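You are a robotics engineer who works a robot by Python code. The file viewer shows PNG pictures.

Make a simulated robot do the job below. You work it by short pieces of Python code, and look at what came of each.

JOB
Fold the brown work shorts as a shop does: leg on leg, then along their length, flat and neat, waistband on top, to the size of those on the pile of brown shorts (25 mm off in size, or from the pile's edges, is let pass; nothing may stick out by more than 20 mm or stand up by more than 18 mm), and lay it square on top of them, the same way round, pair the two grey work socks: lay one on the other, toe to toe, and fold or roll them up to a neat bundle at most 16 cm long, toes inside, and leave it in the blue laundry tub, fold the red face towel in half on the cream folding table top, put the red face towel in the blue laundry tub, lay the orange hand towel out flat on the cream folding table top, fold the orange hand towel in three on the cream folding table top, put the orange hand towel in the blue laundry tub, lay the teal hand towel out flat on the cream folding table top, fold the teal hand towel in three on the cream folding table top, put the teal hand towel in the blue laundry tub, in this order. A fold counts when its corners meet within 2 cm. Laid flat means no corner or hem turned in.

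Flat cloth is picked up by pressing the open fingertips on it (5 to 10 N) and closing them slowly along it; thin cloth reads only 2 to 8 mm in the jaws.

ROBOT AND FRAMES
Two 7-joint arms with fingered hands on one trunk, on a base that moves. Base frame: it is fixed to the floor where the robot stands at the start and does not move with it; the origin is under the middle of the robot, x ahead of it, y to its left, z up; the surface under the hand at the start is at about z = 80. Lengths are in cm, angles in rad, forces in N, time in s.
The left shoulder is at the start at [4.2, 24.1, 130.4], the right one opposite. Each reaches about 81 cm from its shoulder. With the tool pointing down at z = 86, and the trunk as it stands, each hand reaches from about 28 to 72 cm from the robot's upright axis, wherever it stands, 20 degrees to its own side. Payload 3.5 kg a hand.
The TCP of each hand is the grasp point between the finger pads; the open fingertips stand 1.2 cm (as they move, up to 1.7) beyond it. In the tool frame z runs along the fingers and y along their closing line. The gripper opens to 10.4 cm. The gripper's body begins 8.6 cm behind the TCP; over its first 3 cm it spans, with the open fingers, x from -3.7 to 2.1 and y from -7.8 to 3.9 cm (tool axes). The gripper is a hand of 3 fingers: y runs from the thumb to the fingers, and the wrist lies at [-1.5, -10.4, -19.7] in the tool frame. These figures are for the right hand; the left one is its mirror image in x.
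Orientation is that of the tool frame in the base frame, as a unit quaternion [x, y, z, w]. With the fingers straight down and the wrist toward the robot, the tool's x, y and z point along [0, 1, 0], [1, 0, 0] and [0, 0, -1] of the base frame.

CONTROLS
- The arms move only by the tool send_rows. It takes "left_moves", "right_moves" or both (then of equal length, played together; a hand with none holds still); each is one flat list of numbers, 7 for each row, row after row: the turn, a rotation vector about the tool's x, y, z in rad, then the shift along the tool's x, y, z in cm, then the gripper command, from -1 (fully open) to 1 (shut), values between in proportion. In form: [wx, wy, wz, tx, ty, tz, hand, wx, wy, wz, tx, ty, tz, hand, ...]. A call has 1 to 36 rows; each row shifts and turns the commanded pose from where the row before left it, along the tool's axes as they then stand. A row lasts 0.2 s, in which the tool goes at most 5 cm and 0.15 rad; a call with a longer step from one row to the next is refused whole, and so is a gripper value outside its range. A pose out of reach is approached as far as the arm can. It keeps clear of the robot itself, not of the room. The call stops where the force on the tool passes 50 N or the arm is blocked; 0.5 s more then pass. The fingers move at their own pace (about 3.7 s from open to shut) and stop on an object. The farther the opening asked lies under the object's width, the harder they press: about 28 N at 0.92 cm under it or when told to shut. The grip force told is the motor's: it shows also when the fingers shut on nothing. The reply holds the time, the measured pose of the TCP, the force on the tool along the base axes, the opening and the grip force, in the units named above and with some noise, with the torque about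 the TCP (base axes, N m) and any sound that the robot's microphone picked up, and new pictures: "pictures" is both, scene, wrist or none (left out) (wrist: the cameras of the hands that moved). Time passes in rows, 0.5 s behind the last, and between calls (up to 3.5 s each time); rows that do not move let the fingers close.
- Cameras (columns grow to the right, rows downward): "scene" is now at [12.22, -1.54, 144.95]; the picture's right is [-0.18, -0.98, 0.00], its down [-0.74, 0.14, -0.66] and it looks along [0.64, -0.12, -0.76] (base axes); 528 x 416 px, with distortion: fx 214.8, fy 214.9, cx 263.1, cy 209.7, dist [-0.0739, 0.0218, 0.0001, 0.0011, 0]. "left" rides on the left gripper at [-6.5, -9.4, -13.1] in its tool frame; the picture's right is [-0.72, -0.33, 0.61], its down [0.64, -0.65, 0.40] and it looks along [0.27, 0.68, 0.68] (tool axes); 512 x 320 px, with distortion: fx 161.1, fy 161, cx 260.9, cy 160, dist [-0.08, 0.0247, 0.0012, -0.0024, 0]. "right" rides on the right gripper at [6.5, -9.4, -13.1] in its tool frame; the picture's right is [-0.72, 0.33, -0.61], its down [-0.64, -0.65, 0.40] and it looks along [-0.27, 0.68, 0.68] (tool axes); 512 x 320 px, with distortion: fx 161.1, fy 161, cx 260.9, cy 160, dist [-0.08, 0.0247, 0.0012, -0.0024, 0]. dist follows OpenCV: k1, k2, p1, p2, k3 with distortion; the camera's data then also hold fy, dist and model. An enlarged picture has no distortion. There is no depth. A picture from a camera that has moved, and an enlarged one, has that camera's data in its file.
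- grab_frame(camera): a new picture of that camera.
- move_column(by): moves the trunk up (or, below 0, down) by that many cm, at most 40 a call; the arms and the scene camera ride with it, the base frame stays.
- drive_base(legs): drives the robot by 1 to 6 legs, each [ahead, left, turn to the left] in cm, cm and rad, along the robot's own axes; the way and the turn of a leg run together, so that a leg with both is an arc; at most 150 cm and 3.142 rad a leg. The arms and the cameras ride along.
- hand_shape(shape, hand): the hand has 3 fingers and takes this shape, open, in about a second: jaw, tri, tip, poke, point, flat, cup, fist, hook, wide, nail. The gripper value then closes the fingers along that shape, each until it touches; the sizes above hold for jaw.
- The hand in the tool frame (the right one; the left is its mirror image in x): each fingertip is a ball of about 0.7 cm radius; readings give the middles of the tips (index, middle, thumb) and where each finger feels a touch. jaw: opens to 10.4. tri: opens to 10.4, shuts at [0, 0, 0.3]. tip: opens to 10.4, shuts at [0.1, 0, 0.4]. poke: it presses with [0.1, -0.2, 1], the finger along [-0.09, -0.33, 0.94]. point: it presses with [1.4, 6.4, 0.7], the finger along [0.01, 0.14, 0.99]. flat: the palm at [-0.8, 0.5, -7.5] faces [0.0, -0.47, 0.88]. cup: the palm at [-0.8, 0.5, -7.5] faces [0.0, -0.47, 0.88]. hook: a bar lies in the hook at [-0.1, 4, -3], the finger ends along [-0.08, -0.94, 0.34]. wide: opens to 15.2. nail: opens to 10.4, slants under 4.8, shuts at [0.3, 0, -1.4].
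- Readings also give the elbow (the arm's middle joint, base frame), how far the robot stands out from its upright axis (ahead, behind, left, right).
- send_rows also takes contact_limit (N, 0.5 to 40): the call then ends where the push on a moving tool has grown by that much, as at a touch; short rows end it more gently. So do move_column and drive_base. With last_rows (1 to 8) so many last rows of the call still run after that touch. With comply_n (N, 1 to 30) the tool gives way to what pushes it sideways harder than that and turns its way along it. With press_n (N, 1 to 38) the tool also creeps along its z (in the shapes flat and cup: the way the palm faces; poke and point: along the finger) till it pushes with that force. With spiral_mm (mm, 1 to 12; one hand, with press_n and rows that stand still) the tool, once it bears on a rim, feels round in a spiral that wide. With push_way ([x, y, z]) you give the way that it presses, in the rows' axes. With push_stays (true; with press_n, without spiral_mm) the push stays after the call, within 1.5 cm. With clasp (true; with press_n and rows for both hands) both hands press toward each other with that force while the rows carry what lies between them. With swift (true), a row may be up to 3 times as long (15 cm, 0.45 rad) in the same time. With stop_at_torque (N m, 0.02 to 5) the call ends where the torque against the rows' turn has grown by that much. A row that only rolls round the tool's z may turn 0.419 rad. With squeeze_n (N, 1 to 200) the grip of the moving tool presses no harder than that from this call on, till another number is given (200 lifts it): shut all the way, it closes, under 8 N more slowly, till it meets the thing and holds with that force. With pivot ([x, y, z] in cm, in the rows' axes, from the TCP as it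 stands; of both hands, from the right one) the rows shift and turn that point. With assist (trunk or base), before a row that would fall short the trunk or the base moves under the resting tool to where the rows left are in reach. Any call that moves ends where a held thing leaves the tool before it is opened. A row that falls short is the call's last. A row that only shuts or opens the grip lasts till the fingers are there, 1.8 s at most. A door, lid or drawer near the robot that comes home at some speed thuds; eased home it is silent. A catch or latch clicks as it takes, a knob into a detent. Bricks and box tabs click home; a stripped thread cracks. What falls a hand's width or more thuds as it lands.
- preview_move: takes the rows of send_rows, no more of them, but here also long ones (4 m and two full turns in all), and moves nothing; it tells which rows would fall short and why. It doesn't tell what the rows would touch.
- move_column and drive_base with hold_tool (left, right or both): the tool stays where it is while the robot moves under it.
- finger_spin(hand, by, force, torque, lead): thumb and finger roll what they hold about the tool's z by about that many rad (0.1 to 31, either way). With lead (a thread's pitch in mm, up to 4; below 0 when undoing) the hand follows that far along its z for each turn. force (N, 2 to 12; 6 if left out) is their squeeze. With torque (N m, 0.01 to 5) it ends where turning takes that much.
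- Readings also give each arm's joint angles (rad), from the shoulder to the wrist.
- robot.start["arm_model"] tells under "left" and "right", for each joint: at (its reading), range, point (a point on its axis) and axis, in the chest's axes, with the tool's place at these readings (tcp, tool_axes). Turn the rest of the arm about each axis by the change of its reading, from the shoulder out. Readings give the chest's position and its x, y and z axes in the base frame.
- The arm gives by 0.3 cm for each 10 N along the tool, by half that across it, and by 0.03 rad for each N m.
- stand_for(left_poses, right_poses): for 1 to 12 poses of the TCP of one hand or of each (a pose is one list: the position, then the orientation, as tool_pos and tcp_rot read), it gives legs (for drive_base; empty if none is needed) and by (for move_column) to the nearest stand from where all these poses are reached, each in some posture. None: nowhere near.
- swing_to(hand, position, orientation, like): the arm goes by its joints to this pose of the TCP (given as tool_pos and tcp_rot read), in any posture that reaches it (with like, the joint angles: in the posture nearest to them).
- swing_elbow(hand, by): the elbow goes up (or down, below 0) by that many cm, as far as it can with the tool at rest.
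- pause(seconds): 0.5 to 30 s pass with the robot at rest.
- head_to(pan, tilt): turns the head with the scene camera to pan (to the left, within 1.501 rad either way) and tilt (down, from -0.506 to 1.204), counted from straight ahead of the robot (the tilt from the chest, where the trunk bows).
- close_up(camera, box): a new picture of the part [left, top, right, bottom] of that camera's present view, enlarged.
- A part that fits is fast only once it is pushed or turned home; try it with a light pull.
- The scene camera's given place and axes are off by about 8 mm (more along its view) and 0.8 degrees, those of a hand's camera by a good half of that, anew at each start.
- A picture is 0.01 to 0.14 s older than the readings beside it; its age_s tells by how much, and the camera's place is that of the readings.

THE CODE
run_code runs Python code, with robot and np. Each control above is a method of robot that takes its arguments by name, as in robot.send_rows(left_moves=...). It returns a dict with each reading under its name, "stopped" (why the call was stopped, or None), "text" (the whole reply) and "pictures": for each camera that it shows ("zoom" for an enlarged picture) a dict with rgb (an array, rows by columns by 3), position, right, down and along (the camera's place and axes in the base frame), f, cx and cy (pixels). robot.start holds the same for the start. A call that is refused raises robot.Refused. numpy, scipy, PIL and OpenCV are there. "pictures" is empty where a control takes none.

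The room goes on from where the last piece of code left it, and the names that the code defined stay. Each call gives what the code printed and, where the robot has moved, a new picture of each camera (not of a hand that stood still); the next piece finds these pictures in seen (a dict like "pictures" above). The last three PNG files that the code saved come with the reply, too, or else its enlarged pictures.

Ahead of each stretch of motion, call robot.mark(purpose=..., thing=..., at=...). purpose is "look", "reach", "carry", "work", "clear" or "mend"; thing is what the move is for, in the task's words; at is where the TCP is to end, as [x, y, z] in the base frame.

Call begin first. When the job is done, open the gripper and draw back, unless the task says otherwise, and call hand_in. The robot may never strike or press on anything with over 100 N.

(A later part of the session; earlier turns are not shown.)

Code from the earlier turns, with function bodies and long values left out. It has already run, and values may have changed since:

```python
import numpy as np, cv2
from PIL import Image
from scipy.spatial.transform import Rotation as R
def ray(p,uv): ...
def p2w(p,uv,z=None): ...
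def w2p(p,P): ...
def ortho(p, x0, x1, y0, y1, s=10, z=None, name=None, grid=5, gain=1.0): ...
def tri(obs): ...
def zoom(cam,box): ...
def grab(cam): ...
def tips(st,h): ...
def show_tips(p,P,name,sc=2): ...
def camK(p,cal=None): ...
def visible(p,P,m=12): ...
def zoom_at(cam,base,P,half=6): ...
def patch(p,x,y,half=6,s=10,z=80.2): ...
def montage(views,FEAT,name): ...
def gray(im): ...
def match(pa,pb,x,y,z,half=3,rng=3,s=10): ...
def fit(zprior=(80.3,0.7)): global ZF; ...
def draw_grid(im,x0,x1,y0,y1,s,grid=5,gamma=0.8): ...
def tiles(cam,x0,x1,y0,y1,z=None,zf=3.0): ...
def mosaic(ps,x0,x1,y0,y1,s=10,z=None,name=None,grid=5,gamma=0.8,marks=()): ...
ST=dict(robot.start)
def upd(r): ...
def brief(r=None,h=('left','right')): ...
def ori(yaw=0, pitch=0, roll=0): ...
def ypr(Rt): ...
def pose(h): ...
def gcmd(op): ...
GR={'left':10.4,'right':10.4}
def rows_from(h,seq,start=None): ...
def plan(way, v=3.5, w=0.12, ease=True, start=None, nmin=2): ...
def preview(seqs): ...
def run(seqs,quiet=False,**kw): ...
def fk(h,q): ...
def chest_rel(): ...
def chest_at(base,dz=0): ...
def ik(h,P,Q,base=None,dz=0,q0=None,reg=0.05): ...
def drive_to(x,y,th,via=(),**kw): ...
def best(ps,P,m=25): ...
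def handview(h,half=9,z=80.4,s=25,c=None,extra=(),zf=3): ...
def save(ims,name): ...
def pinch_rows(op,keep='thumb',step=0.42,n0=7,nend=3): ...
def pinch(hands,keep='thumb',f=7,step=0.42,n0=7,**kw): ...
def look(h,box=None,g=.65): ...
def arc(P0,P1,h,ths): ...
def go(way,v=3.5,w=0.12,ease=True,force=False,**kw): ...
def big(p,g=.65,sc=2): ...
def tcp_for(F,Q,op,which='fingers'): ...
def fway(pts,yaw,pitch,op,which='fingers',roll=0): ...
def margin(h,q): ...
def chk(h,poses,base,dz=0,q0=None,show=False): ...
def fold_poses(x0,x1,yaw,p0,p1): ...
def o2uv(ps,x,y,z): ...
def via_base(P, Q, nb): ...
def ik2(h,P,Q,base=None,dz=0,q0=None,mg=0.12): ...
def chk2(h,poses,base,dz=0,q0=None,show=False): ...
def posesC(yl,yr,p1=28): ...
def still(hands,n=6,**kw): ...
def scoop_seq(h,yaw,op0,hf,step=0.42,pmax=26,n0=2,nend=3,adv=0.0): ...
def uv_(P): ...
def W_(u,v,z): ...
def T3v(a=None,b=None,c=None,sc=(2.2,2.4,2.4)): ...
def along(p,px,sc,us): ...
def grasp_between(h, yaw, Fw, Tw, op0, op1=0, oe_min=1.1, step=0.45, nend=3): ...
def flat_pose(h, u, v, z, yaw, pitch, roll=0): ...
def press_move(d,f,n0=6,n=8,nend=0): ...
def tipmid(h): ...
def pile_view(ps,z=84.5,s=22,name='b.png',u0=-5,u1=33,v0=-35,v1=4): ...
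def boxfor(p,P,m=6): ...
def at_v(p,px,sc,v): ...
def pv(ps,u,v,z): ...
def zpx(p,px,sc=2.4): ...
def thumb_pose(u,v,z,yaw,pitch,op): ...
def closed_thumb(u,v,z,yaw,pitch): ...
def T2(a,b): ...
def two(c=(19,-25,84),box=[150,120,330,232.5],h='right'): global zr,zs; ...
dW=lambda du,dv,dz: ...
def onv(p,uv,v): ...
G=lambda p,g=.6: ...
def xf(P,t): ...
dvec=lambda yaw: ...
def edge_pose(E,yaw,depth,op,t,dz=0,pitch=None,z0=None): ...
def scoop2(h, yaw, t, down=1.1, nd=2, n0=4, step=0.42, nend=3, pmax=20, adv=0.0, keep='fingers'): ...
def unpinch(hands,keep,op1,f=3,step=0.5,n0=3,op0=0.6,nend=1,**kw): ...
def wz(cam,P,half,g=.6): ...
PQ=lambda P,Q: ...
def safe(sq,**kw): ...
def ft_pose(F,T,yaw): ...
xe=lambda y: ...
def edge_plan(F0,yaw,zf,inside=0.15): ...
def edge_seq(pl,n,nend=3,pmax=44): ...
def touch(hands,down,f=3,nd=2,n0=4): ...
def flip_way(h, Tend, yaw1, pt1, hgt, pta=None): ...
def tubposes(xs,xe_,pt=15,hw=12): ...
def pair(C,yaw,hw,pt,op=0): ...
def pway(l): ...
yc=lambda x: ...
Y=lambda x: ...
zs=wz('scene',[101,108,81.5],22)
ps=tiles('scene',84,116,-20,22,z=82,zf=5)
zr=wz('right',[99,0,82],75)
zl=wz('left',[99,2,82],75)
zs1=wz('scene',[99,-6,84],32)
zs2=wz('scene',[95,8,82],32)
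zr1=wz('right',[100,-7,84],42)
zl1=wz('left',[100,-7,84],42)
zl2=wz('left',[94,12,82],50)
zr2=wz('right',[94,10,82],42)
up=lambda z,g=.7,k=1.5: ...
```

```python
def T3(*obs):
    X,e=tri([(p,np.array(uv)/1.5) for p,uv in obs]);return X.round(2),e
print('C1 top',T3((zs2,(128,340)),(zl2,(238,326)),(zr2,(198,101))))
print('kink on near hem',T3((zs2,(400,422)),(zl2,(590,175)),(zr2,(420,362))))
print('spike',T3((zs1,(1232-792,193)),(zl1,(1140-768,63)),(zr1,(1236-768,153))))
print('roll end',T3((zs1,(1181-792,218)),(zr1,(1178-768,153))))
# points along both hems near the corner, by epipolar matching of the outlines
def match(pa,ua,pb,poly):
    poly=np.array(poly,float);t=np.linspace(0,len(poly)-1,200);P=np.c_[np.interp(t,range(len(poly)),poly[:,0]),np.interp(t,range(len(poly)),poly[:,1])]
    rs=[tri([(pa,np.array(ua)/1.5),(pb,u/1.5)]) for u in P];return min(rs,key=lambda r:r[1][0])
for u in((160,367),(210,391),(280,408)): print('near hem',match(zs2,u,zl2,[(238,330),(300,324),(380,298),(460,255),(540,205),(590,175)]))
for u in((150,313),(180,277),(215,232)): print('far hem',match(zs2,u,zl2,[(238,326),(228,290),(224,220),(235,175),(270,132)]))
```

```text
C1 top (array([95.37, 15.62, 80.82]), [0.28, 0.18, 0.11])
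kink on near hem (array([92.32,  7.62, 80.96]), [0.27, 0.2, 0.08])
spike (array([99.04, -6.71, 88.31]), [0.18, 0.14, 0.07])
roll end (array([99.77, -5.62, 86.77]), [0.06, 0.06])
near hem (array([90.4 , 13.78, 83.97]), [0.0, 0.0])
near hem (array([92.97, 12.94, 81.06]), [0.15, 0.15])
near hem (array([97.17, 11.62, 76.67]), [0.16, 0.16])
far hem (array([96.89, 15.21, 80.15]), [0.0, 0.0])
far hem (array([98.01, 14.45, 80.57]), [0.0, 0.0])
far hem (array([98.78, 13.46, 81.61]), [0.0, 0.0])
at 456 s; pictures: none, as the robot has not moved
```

```python
yw=-52;Ec=np.array([95.1,15.1])
tg=edge_pose(Ec,yw,3.0,3.0,.35,0,pitch=10)
b2=[28,2.8,0.0];print(chk2('left',[tg[:2]],b2,0,show=True),chk2('left',[([92,8,141],ori(-45,60))],b2,0,show=True))
robot.mark(purpose='reach',thing='orange hand towel',at=[float(x) for x in tg[0]])
drive_to(*b2)
go({'left':[(tg[0]+[-1.5,2,6],ori(-42,14),3.3),(tg[0]+[0,0,1.8],tg[1],3.0)]},v=3)
print(tips(ST,'left').round(2))
Image.fromarray(handview('left',7,80.7,34)).save('a.png')
zl=zoom('left',[200,140,360,240]);zr=wz('right',[95.3,15,81],24);zs=wz('scene',[95.3,15,81],24)
Image.fromarray(np.hstack([up(zl),up(zr,.6)])).save('b.png');Image.fromarray(up(zs)).save('c.png')
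```

```text
left [95.6 14.5 81.1] [ 1.09  0.22 -0.57  0.85  1.13 -1.   -0.81] 0.0 [60.88 31.7  99.5 ]
    left [ 92   8 141] [ 1.7   0.19 -0.32  1.34  1.02 -1.03 -0.05] 0.0 [ 65.67  31.29 117.2 ]
0.0 0.0
legs [[4.255, 0.097, -0.058]]
t 456.9 stopped: None base [27.88, 2.46, 0.007] chest [33.96, 2.55, 115.99]
  left pos [86.95, 23.75, 98.56] ypr [-4.1 22.  -0.2] F [-0.6, 0.9, 1.2] open 5.39 grip 0.1 q [ 0.79  0.53 -0.41  2.08  0.33 -1.44  0.54] elb [53.4, 41.1, 95.7]
  right pos [79.46, -12.23, 98.39] ypr [-4.6 22.   0.1] F [-2.0, 1.0, 1.2] open 5.35 grip 0.1 q [ 0.86  0.47 -0.74  2.34  0.05 -1.83  0.9 ] elb [55.4, -33.4, 95.7]
t 459.4 stopped: None base [27.9, 2.46, 0.007] chest [33.9, 2.58, 116.0]
  left pos [95.55, 14.55, 82.92] ypr [-52.   10.    0.1] F [-0.4, 0.6, 0.7] open 3.09 grip 0.1 q [ 1.11  0.26 -0.64  0.91  1.17 -1.01 -0.74] elb [61.1, 32.8, 100.2]
  >> left joints allow a turn about the tool's z of: [0.349, -2.094]
[[96.38 12.48 82.91]
 [97.93 13.44 82.96]
 [94.31 16.14 82.23]]
at 459 s; pictures: scene, right, left, a.png, b.png, c.png
```

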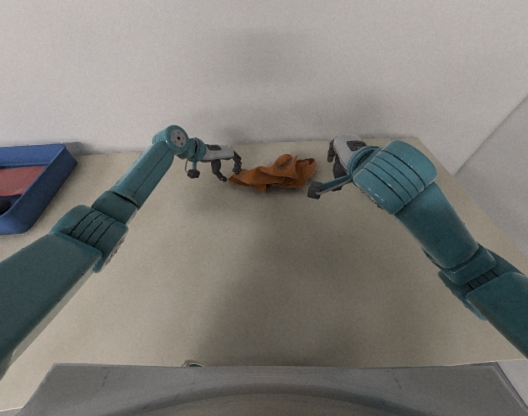

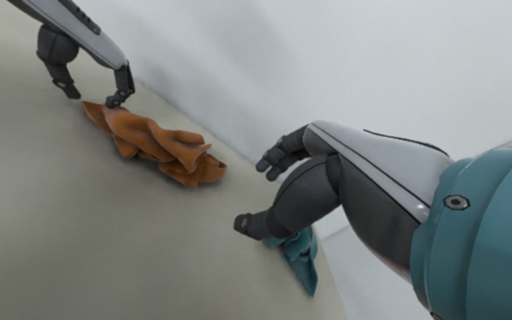

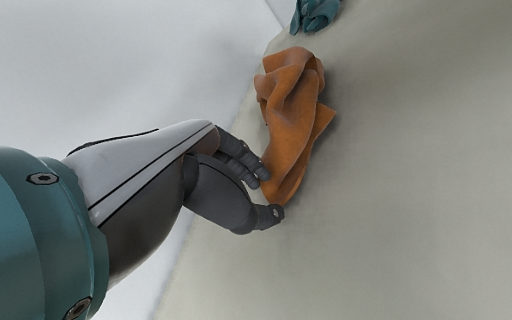

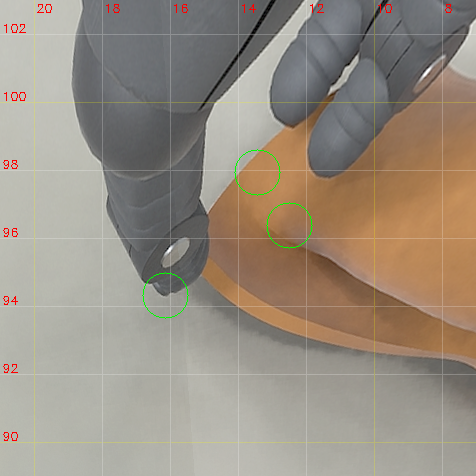

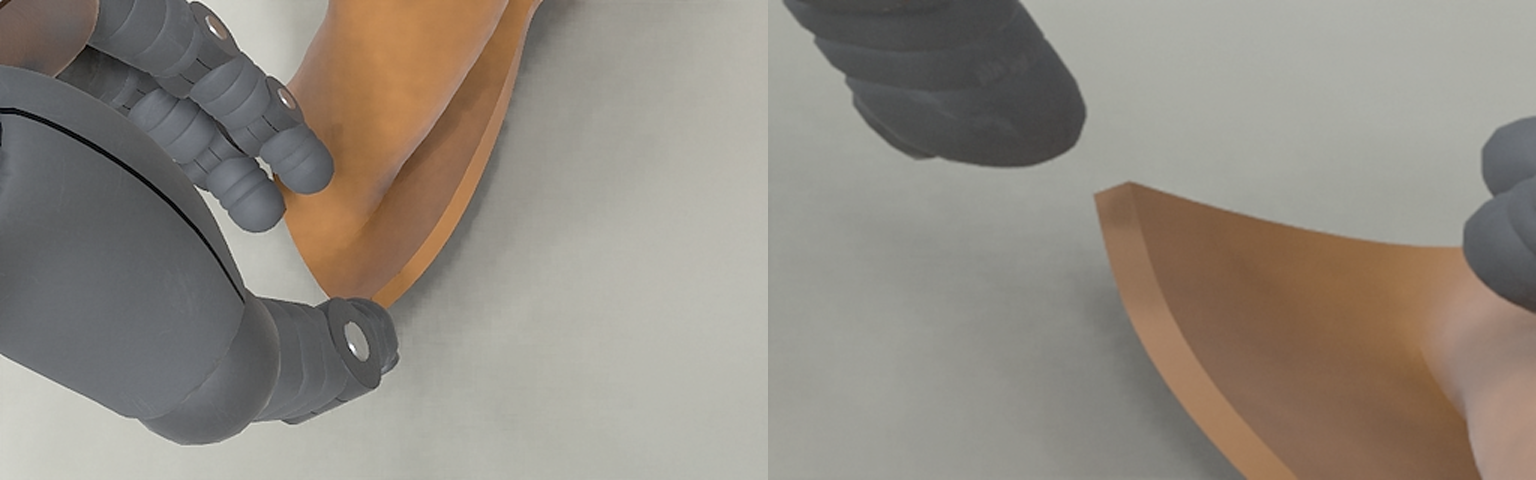

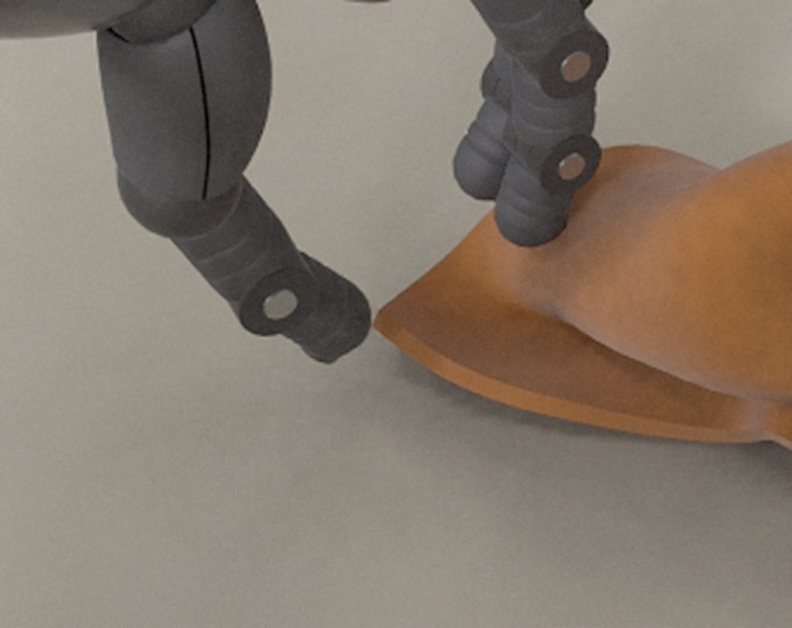

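```python
print('tip top',T3((zs,(381,312)),(zr,(1131-768,181))),'tip bottom',T3((zs,(374,325)),(zr,(1094-768,194))))
print('index',tips(ST,'left')[0],T3((zs,(531,214)),(zl,(300,162))))
for p in (zs,zr,zl): print(w2p(p,tips(ST,'left'))*1.5)
for u in((430,370),(500,397),(600,420)): print('near hem',match(zs,u,zl,[(378,303),(410,272),(445,220),(480,160),(510,80),(530,20)]))
```

```text
tip top (array([95.19, 15.28, 81.46]), [0.18, 0.18]) tip bottom (array([95.1 , 15.46, 81.15]), [0.14, 0.14])
index [96.38 12.48 82.91] (array([96.62, 12.28, 82.76]), [0.15, 0.15])
[[518.75 208.7 ]
 [477.78 155.07]
 [327.53 305.33]]
[[742.84 253.32]
 [771.4  170.53]
 [191.77  90.08]]
[[306.84 167.18]
 [250.73 205.91]
 [354.19 334.06]]
near hem (array([91.65, 13.71, 83.17]), [0.07, 0.07])
near hem (array([92.05, 12.51, 82.12]), [0.12, 0.12])
near hem (array([94.02, 10.96, 79.45]), [0.06, 0.06])
at 459 s; pictures: none, as the robot has not moved
```

```python
yw=-57
tp=lambda T,pt,op:(tcp_for(T,ori(yw,pt),op,'thumb'),ori(yw,pt),op)
w=[tp([94.35,16.5,81.0],24,2.8),tp([95.0,15.45,80.97],28,2.2),tp([95.55,14.6,81.0],33,1.3),tp([95.6,14.55,81.05],35,0)]
sq=plan({'left':w},v=0.55,w=0.07,ease=False);sq['left']+=[sq['left'][-1]]*3
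safe(sq,squeeze_n=12)
print(tips(ST,'left').round(2),ST['left_fingertips'])
zl=zoom('left',[200,140,360,240]);zr=wz('right',[95.3,15,81],30);zs=wz('scene',[95.3,15,81],24)
Image.fromarray(np.hstack([up(zl),up(zr,.6)])).save('b.png');Image.fromarray(up(zs)).save('c.png')
```

```text
t 462.6 stopped: None base [27.9, 2.46, 0.007] chest [33.91, 2.57, 116.0]
  left pos [95.8, 14.1, 81.71] ypr [-57.   35.1   0. ] F [-2.5, 1.0, 2.0] open 0.82 grip 12.1 q [ 0.95  0.21 -0.33  0.76  1.61 -0.94 -1.43] elb [58.6, 32.2, 96.6]
  >> left joints allow a turn about the tool's z of: [0.175, -0.524]
[[95.73 13.27 81.99]
 [97.14 14.03 82.05]
 [95.75 14.24 81.58]] [[-0.51, 0.7, 0.15], [1.08, 0.84, 0.18], [0.03, -0.19, 0.02]]
at 463 s; pictures: scene, left, b.png, c.png
```

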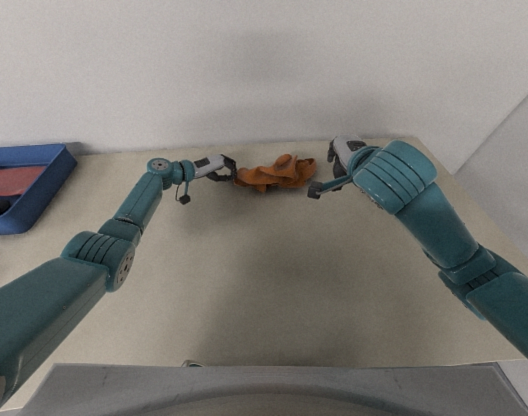

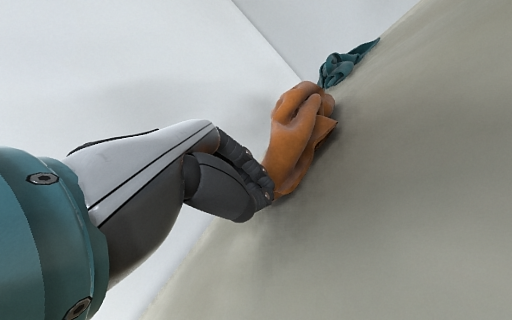

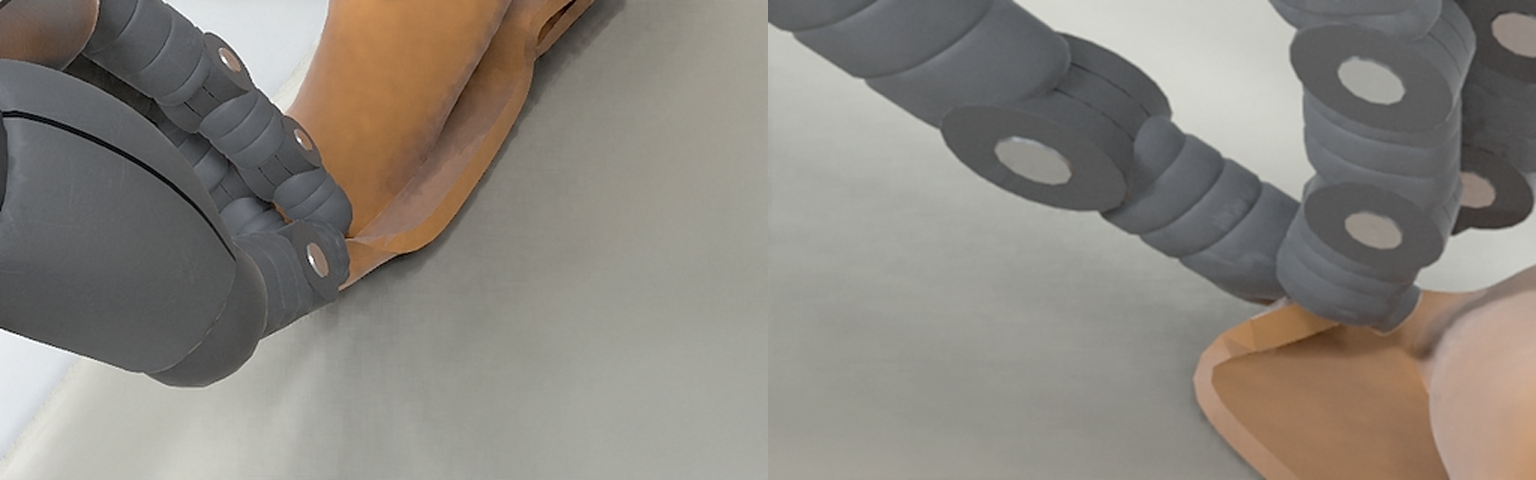

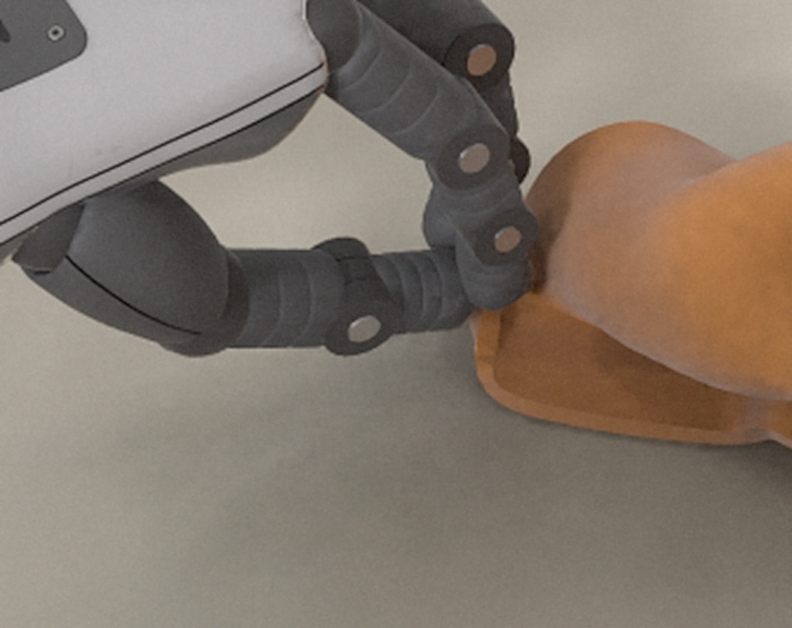

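```python
robot.mark(purpose='mend',thing='orange hand towel',at=[96.2,13.6,81.3])
w=[tp([95.5,14.7,81.0],31,1.7),tp([95.45,14.8,80.92],7,1.7)]
safe(plan({'left':w},v=0.55,w=0.11,ease=False))
print(tips(ST,'left').round(2),ST['left_fingertips'])
zl=zoom('left',[200,140,360,240]);zr=wz('right',[95.3,15,81],30);zs=wz('scene',[95.3,15,81],24)
Image.fromarray(np.hstack([up(zl),up(zr,.6)])).save('b.png');Image.fromarray(up(zs)).save('c.png')
```

```text
t 464.5 stopped: None base [27.9, 2.46, 0.007] chest [33.91, 2.58, 115.99]
  left pos [96.24, 13.54, 81.42] ypr [-56.9   7.2  -0.3] F [-0.3, 0.4, 0.4] open 1.78 grip 0.0 q [ 1.22  0.14 -0.64  0.6   1.23 -1.03 -0.96] elb [63.1, 29.4, 102.9]
  >> left joints allow a turn about the tool's z of: [0.0, -2.094]
[[96.61 11.81 81.22]
 [97.97 12.86 81.2 ]
 [95.38 14.86 80.9 ]] [[-0.63, 1.61, 0.41], [1.08, 1.47, 0.4], [0.0, -1.63, 0.32]]
at 464 s; pictures: scene, left, b.png, c.png
```

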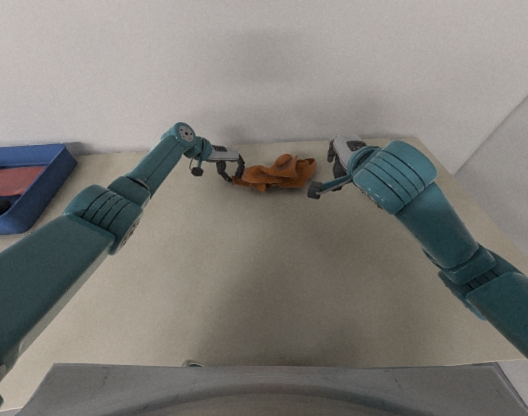

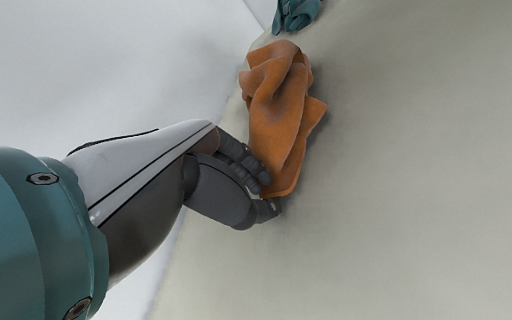

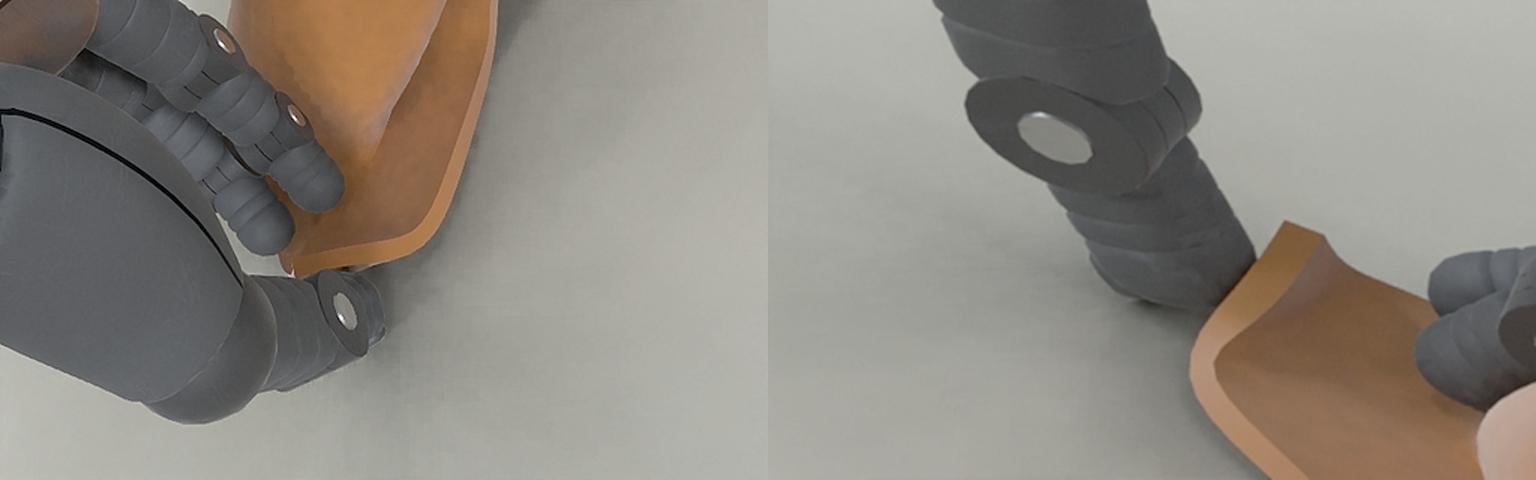

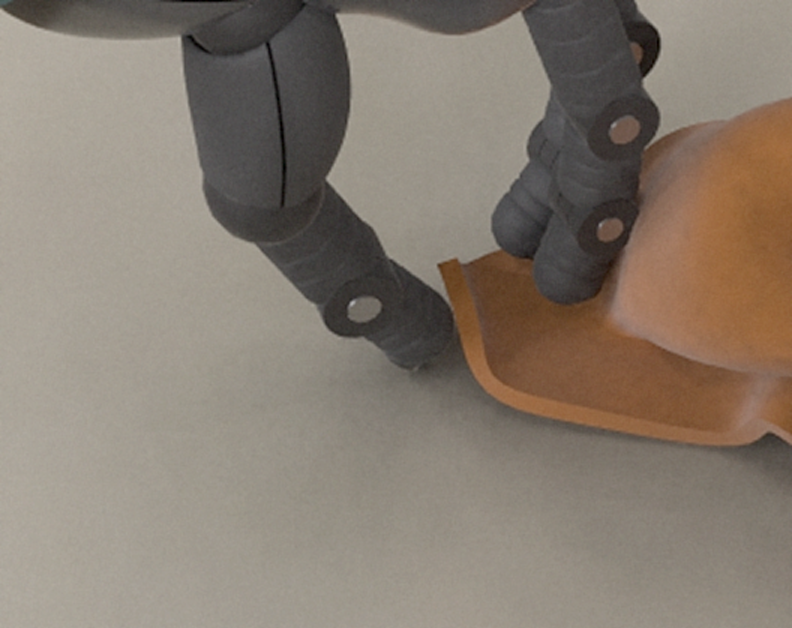

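```python
GR['left']=1.7
sq={'left':scoop2('left',yw,.3,down=0.1,nd=1,n0=0,pmax=12,step=0.43)}
safe(sq,squeeze_n=14)
print(tips(ST,'left').round(2),ST['left_fingertips'])
zl=zoom('left',[200,140,360,240]);zr=wz('right',[96.3,13,81],30);zs=wz('scene',[96.3,13,81],24)
Image.fromarray(np.hstack([up(zl),up(zr,.6)])).save('b.png');Image.fromarray(up(zs)).save('c.png')
```

```text
t 466.8 stopped: None base [27.9, 2.46, 0.007] chest [33.91, 2.57, 116.0]
  left pos [96.63, 13.07, 81.36] ypr [-56.8  10.8   0. ] F [-1.1, 0.9, 1.0] open 0.75 grip 14.2 q [ 1.2   0.15 -0.6   0.61  1.26 -1.   -1.02] elb [62.8, 29.5, 102.2]
  >> left joints allow a turn about the tool's z of: [0.0, -2.094]
[[96.64 11.94 81.26]
 [98.12 12.87 81.17]
 [96.16 13.52 81.1 ]] [[-0.61, 0.92, 0.28], [1.14, 0.93, 0.37], [-0.15, -0.67, 0.14]]
at 467 s; pictures: scene, left, b.png, c.png
```

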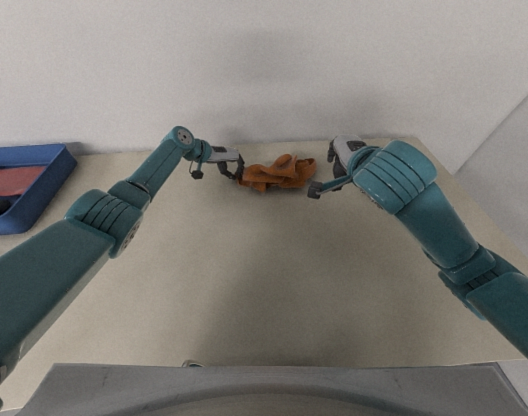

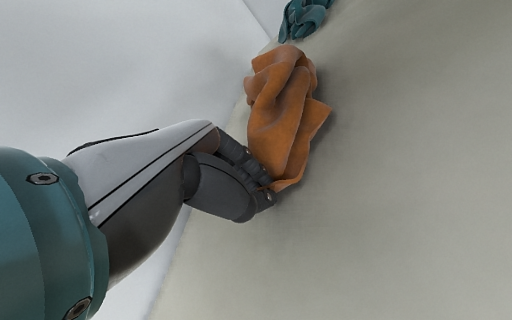

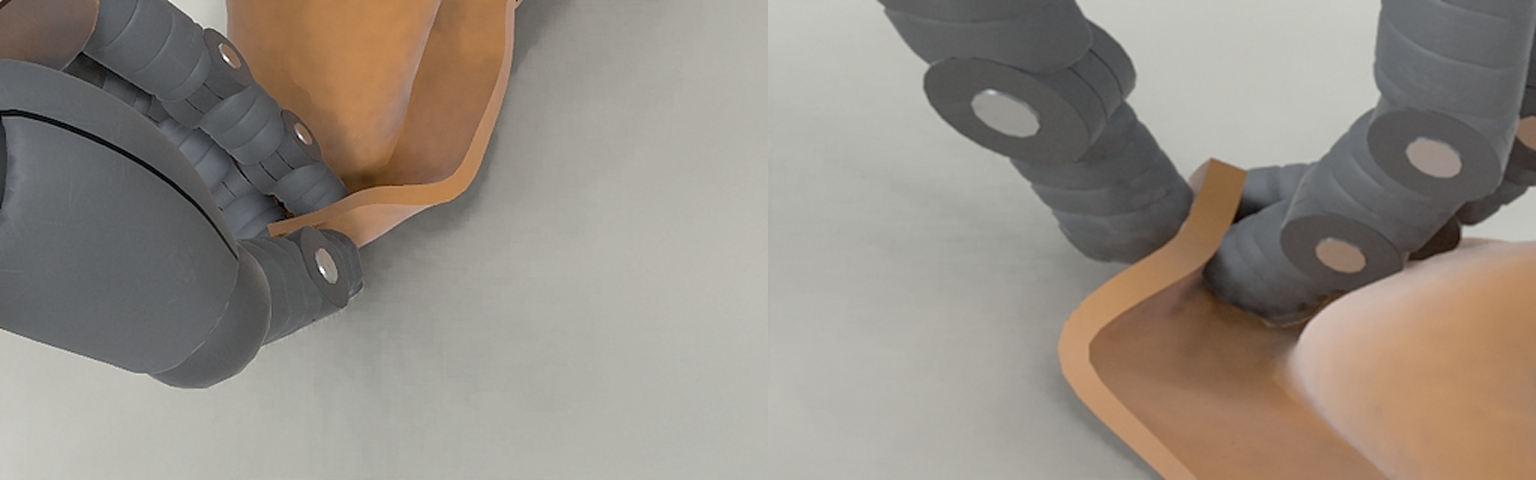

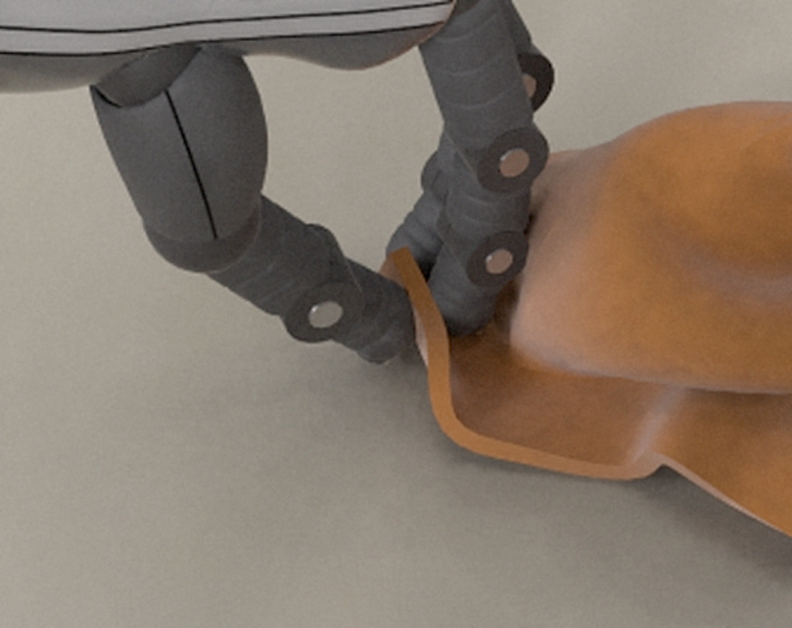

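```python
robot.mark(purpose='work',thing='orange hand towel',at=[90,8,141])
pl,Ql=pose('left')
go({'left':[(pl+[-0.5,-1,8],ori(-55,18),0),([94,7,108],ori(-45,30),0),([91,8,133],ori(-30,42),0)]},v=4.0)
upd(robot.move_column(by=8));brief()
r=upd(robot.head_to(pan=0.0,tilt=0.5))
zs=wz('scene',[91,8,112],120);Image.fromarray(up(zs,.7,2)).save('a.png')
```

```text
t 470.5 stopped: None base [27.9, 2.46, 0.007] chest [33.9, 2.57, 116.03]
  left pos [90.65, 8.17, 132.98] ypr [-30.3  42.4  -0.1] F [-2.2, 0.8, 2.1] open 0.75 grip 14.2 q [ 1.68  0.22 -0.49  1.55  0.74 -1.35  0.32] elb [65.6, 32.1, 116.4]
  >> left joints allow a turn about the tool's z of: [1.396, -2.094]
t 472.4 stopped: None base [27.9, 2.46, 0.007] chest [31.62, 2.56, 123.98]
  left pos [90.8, 8.14, 140.74] ypr [-30.3  42.4  -0.1] F [-2.5, 0.5, 2.2] open 0.75 grip 14.4 q [ 1.6   0.16 -0.44  1.45  0.7  -1.32  0.22] elb [63.5, 30.4, 124.2]
  right pos [79.5, -12.24, 106.36] ypr [-4.6 21.8  0.1] F [-1.1, 1.3, 0.5] open 5.36 grip 0.0 q [ 0.63  0.2  -0.48  2.25 -0.13 -1.75  0.54] elb [50.9, -26.2, 99.3]
at 476 s; pictures: scene, right, left, a.png
```

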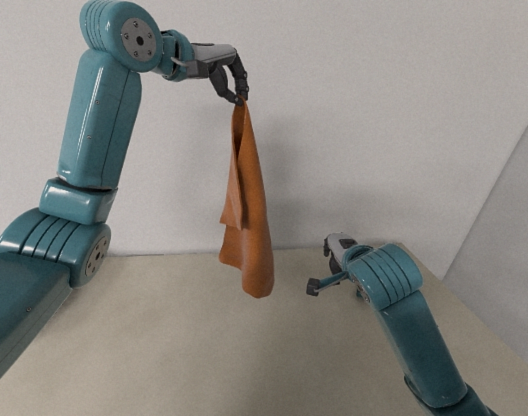

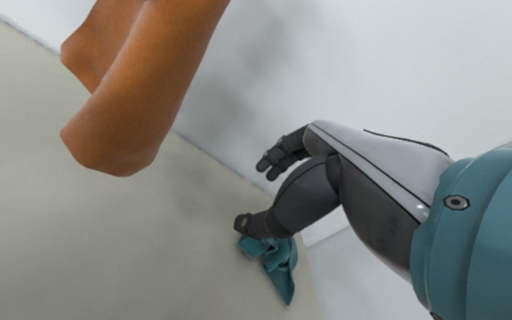

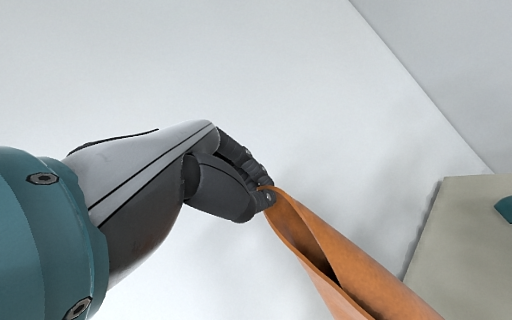

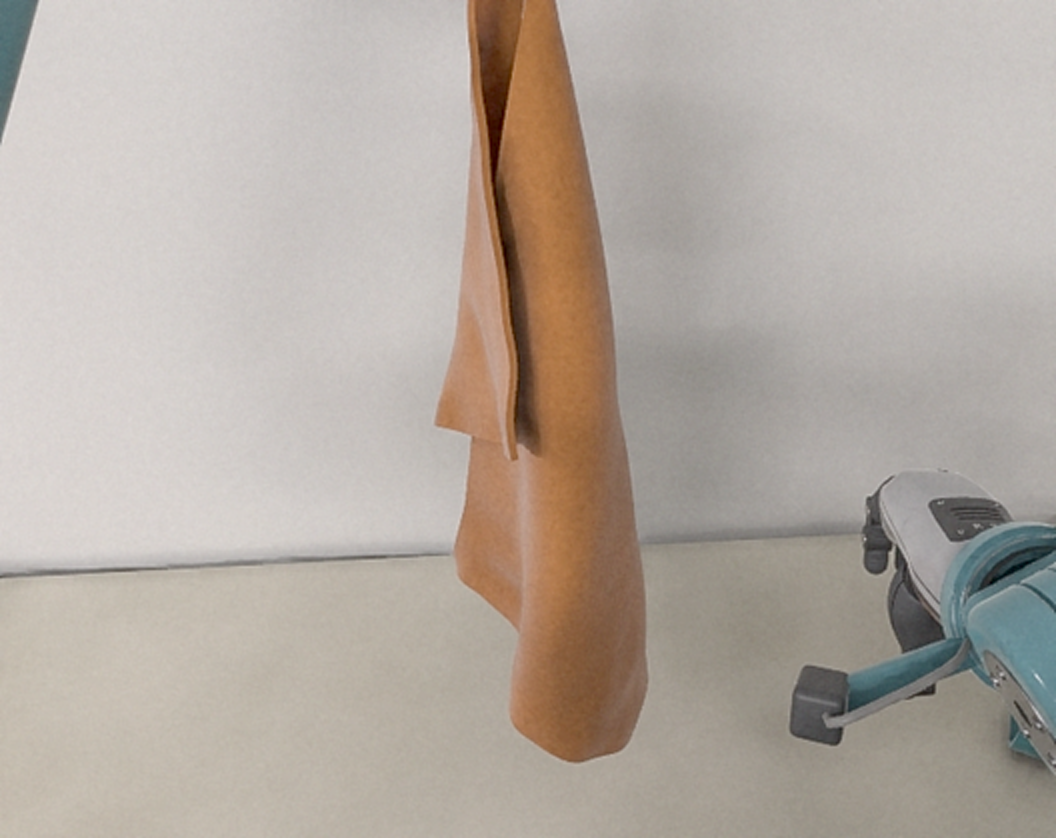

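```python
zs0=wz('scene',[91,8,132],48);zs=wz('scene',[87,9,111],40)
Image.fromarray(np.hstack([up(zs0),up(zs)])).save('a.png')
zl=zoom('left',[230,150,502,320]);zr=zoom('right',[0,0,300,187.5])
Image.fromarray(np.hstack([up(zl),up(zr,.6)])).save('b.png')
print(zs['position'],grab('right')['position'],grab('left')['position'])
c,v=ray(zs,(264,208));print(c,v)
```

```text
[ 43.64   2.61 141.74] [ 66.51  -4.77 115.08] [ 73.81  10.58 144.29]
[ 42.46   2.97 141.38] [[ 0.82  0.11 -0.56]]
at 481 s; pictures: a.png, b.png
```

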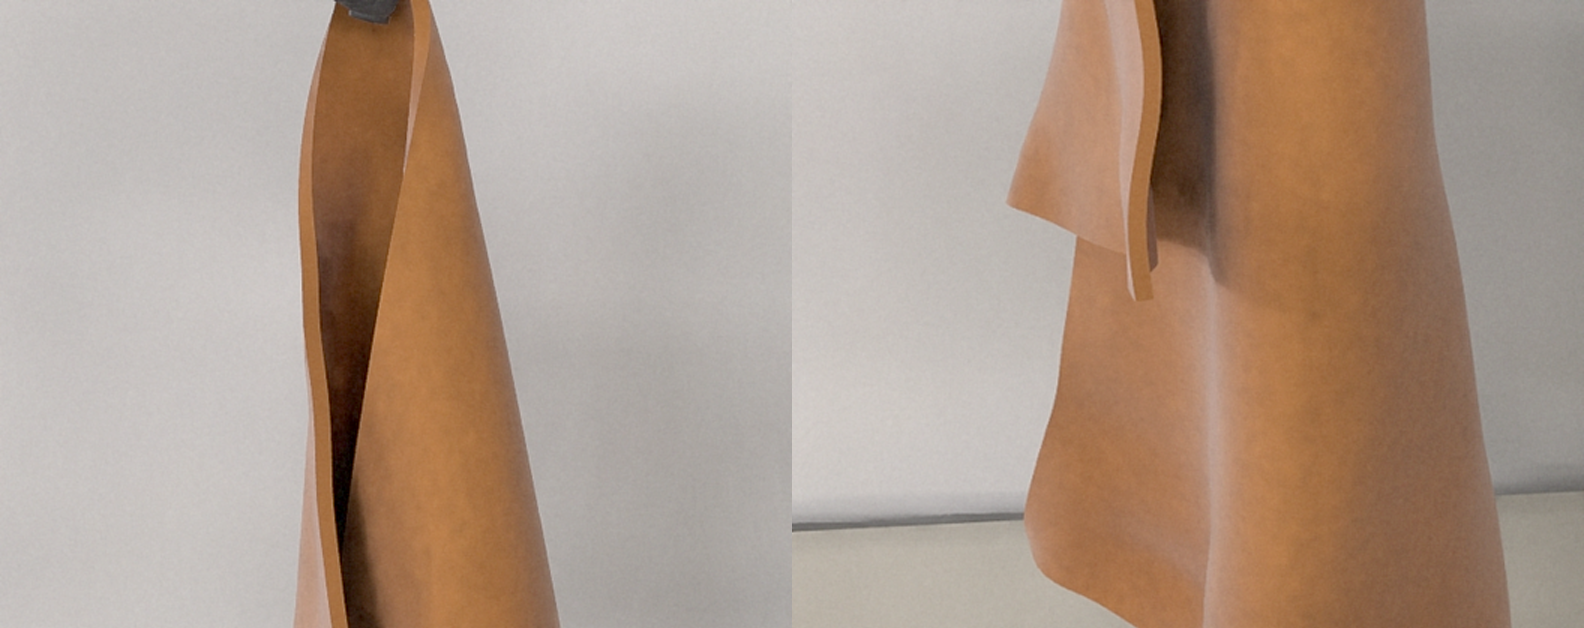

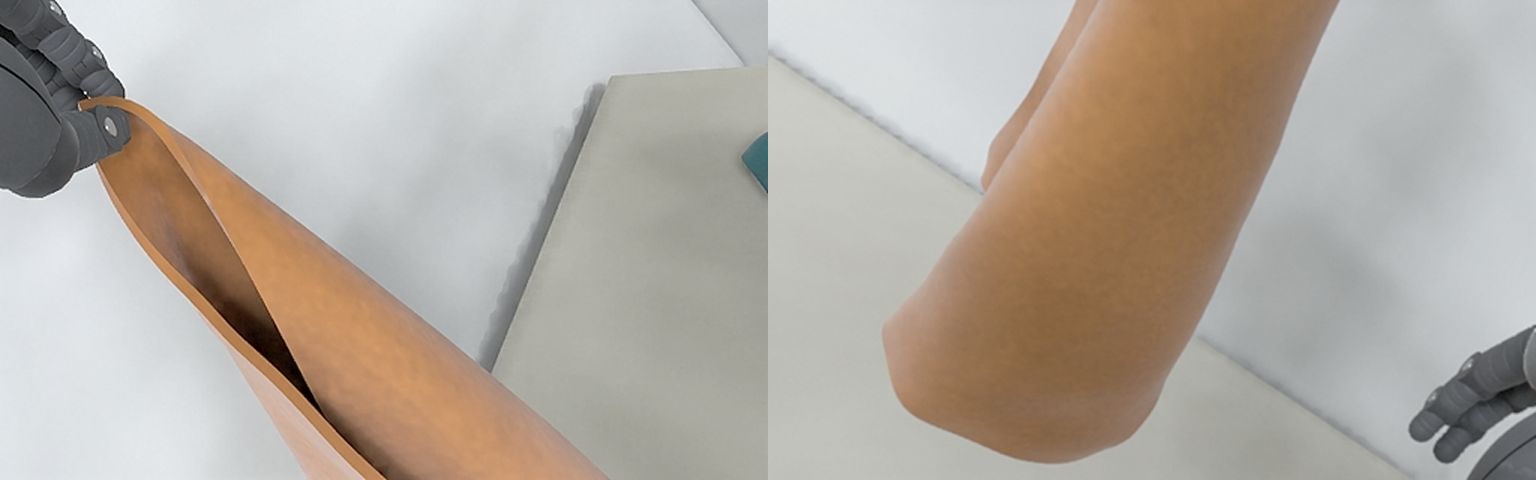

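```python
c,v=ray(zs,np.array((1140-792,298))/1.5);v=v[0];pl,Ql=pose('left')
for t in (48,50,52,54,56,58,60): X=c+v*t;print(t,X.round(1),np.linalg.norm(X-pl).round(1))
def frame(z,x):
    z=np.array(z,float);z/=np.linalg.norm(z);x=np.array(x,float);x-=z*(x@z);x/=np.linalg.norm(x);return R.from_matrix(np.c_[x,np.cross(z,x),z])
def shake(az,el=0,up=1): return frame(dvec(az)*np.cos(np.radians(el))+[0,0,np.sin(np.radians(el))],[0,0,up])
base=ST['robot x, y, heading']
for el in (-10,0,15,30): print(el,chk2('right',[([78,0,111],shake(40,el)),([86,7,112],shake(40,el))],base,0,q0=[.8,.3,-.7,1.8,0,-.5,-.6],show=True))
preview(plan({'right':[([78,-2,111],shake(40,10),4)],'left':[(pl,ori(-6,42),0)]},v=3));
```

```text
48 [ 81.9   9.4 114.8] 27.5
50 [ 83.6   9.7 113.7] 28.1
52 [ 85.2  10.  112.6] 28.9
54 [ 86.8  10.3 111.5] 29.7
56 [ 88.5  10.5 110.4] 30.7
58 [ 90.1  10.8 109.3] 31.7
60 [ 91.8  11.1 108.2] 32.8
    right [ 78   0 111] [ 0.29 -0.   -0.69  2.25 -0.67 -1.17  2.  ] 0.0 [ 41.33 -19.62  94.54]
    right [ 86   7 112] [ 0.65 -0.06 -0.81  1.83 -0.64 -1.21  2.26] 0.0 [ 50.91 -17.42  99.23]
-10 0.0
    right [ 78   0 111] [ 0.19 -0.   -0.66  2.2  -0.81 -0.92  2.21] 0.0 [ 38.4  -19.69  93.92]
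    right [ 86   7 112] [ 0.59 -0.04 -0.83  1.78 -0.82 -1.04  2.49] 0.0 [ 49.51 -18.11  98.2 ]
0 0.0
    right [ 78   0 111] [ 0.12 -0.   -0.65  2.05  1.92  0.65 -0.4 ] 0.0 [ 36.49 -19.74  93.68]
    right [ 86   7 112] [ 0.56 -0.03 -0.87  1.64  1.96  0.9  -0.16] 0.0 [ 48.7  -18.41  97.68]
15 0.0
    right [ 78   0 111] [ 0.16 -0.   -0.67  1.85  1.34  0.66  0.34] 0.0 [ 37.52 -19.69  93.79]
    right [ 86   7 112] [ 0.61 -0.05 -0.94  1.41  1.58  0.95  0.4 ] 0.0 [ 49.82 -17.64  98.46]
30 0.0
preview: every row is in reach
left fingertips at the last pose, as now bent (base frame): [[91.5, 7.6, 141.3], [91.7, 9.2, 141.3], [90.4, 8.2, 140.5]]
right fingertips at the last pose, as now bent (base frame): [[80.4, -4.4, 111.7], [80.6, -4.2, 110.0], [75.9, 0.9, 111.1]]
at 481 s; pictures: scene
```

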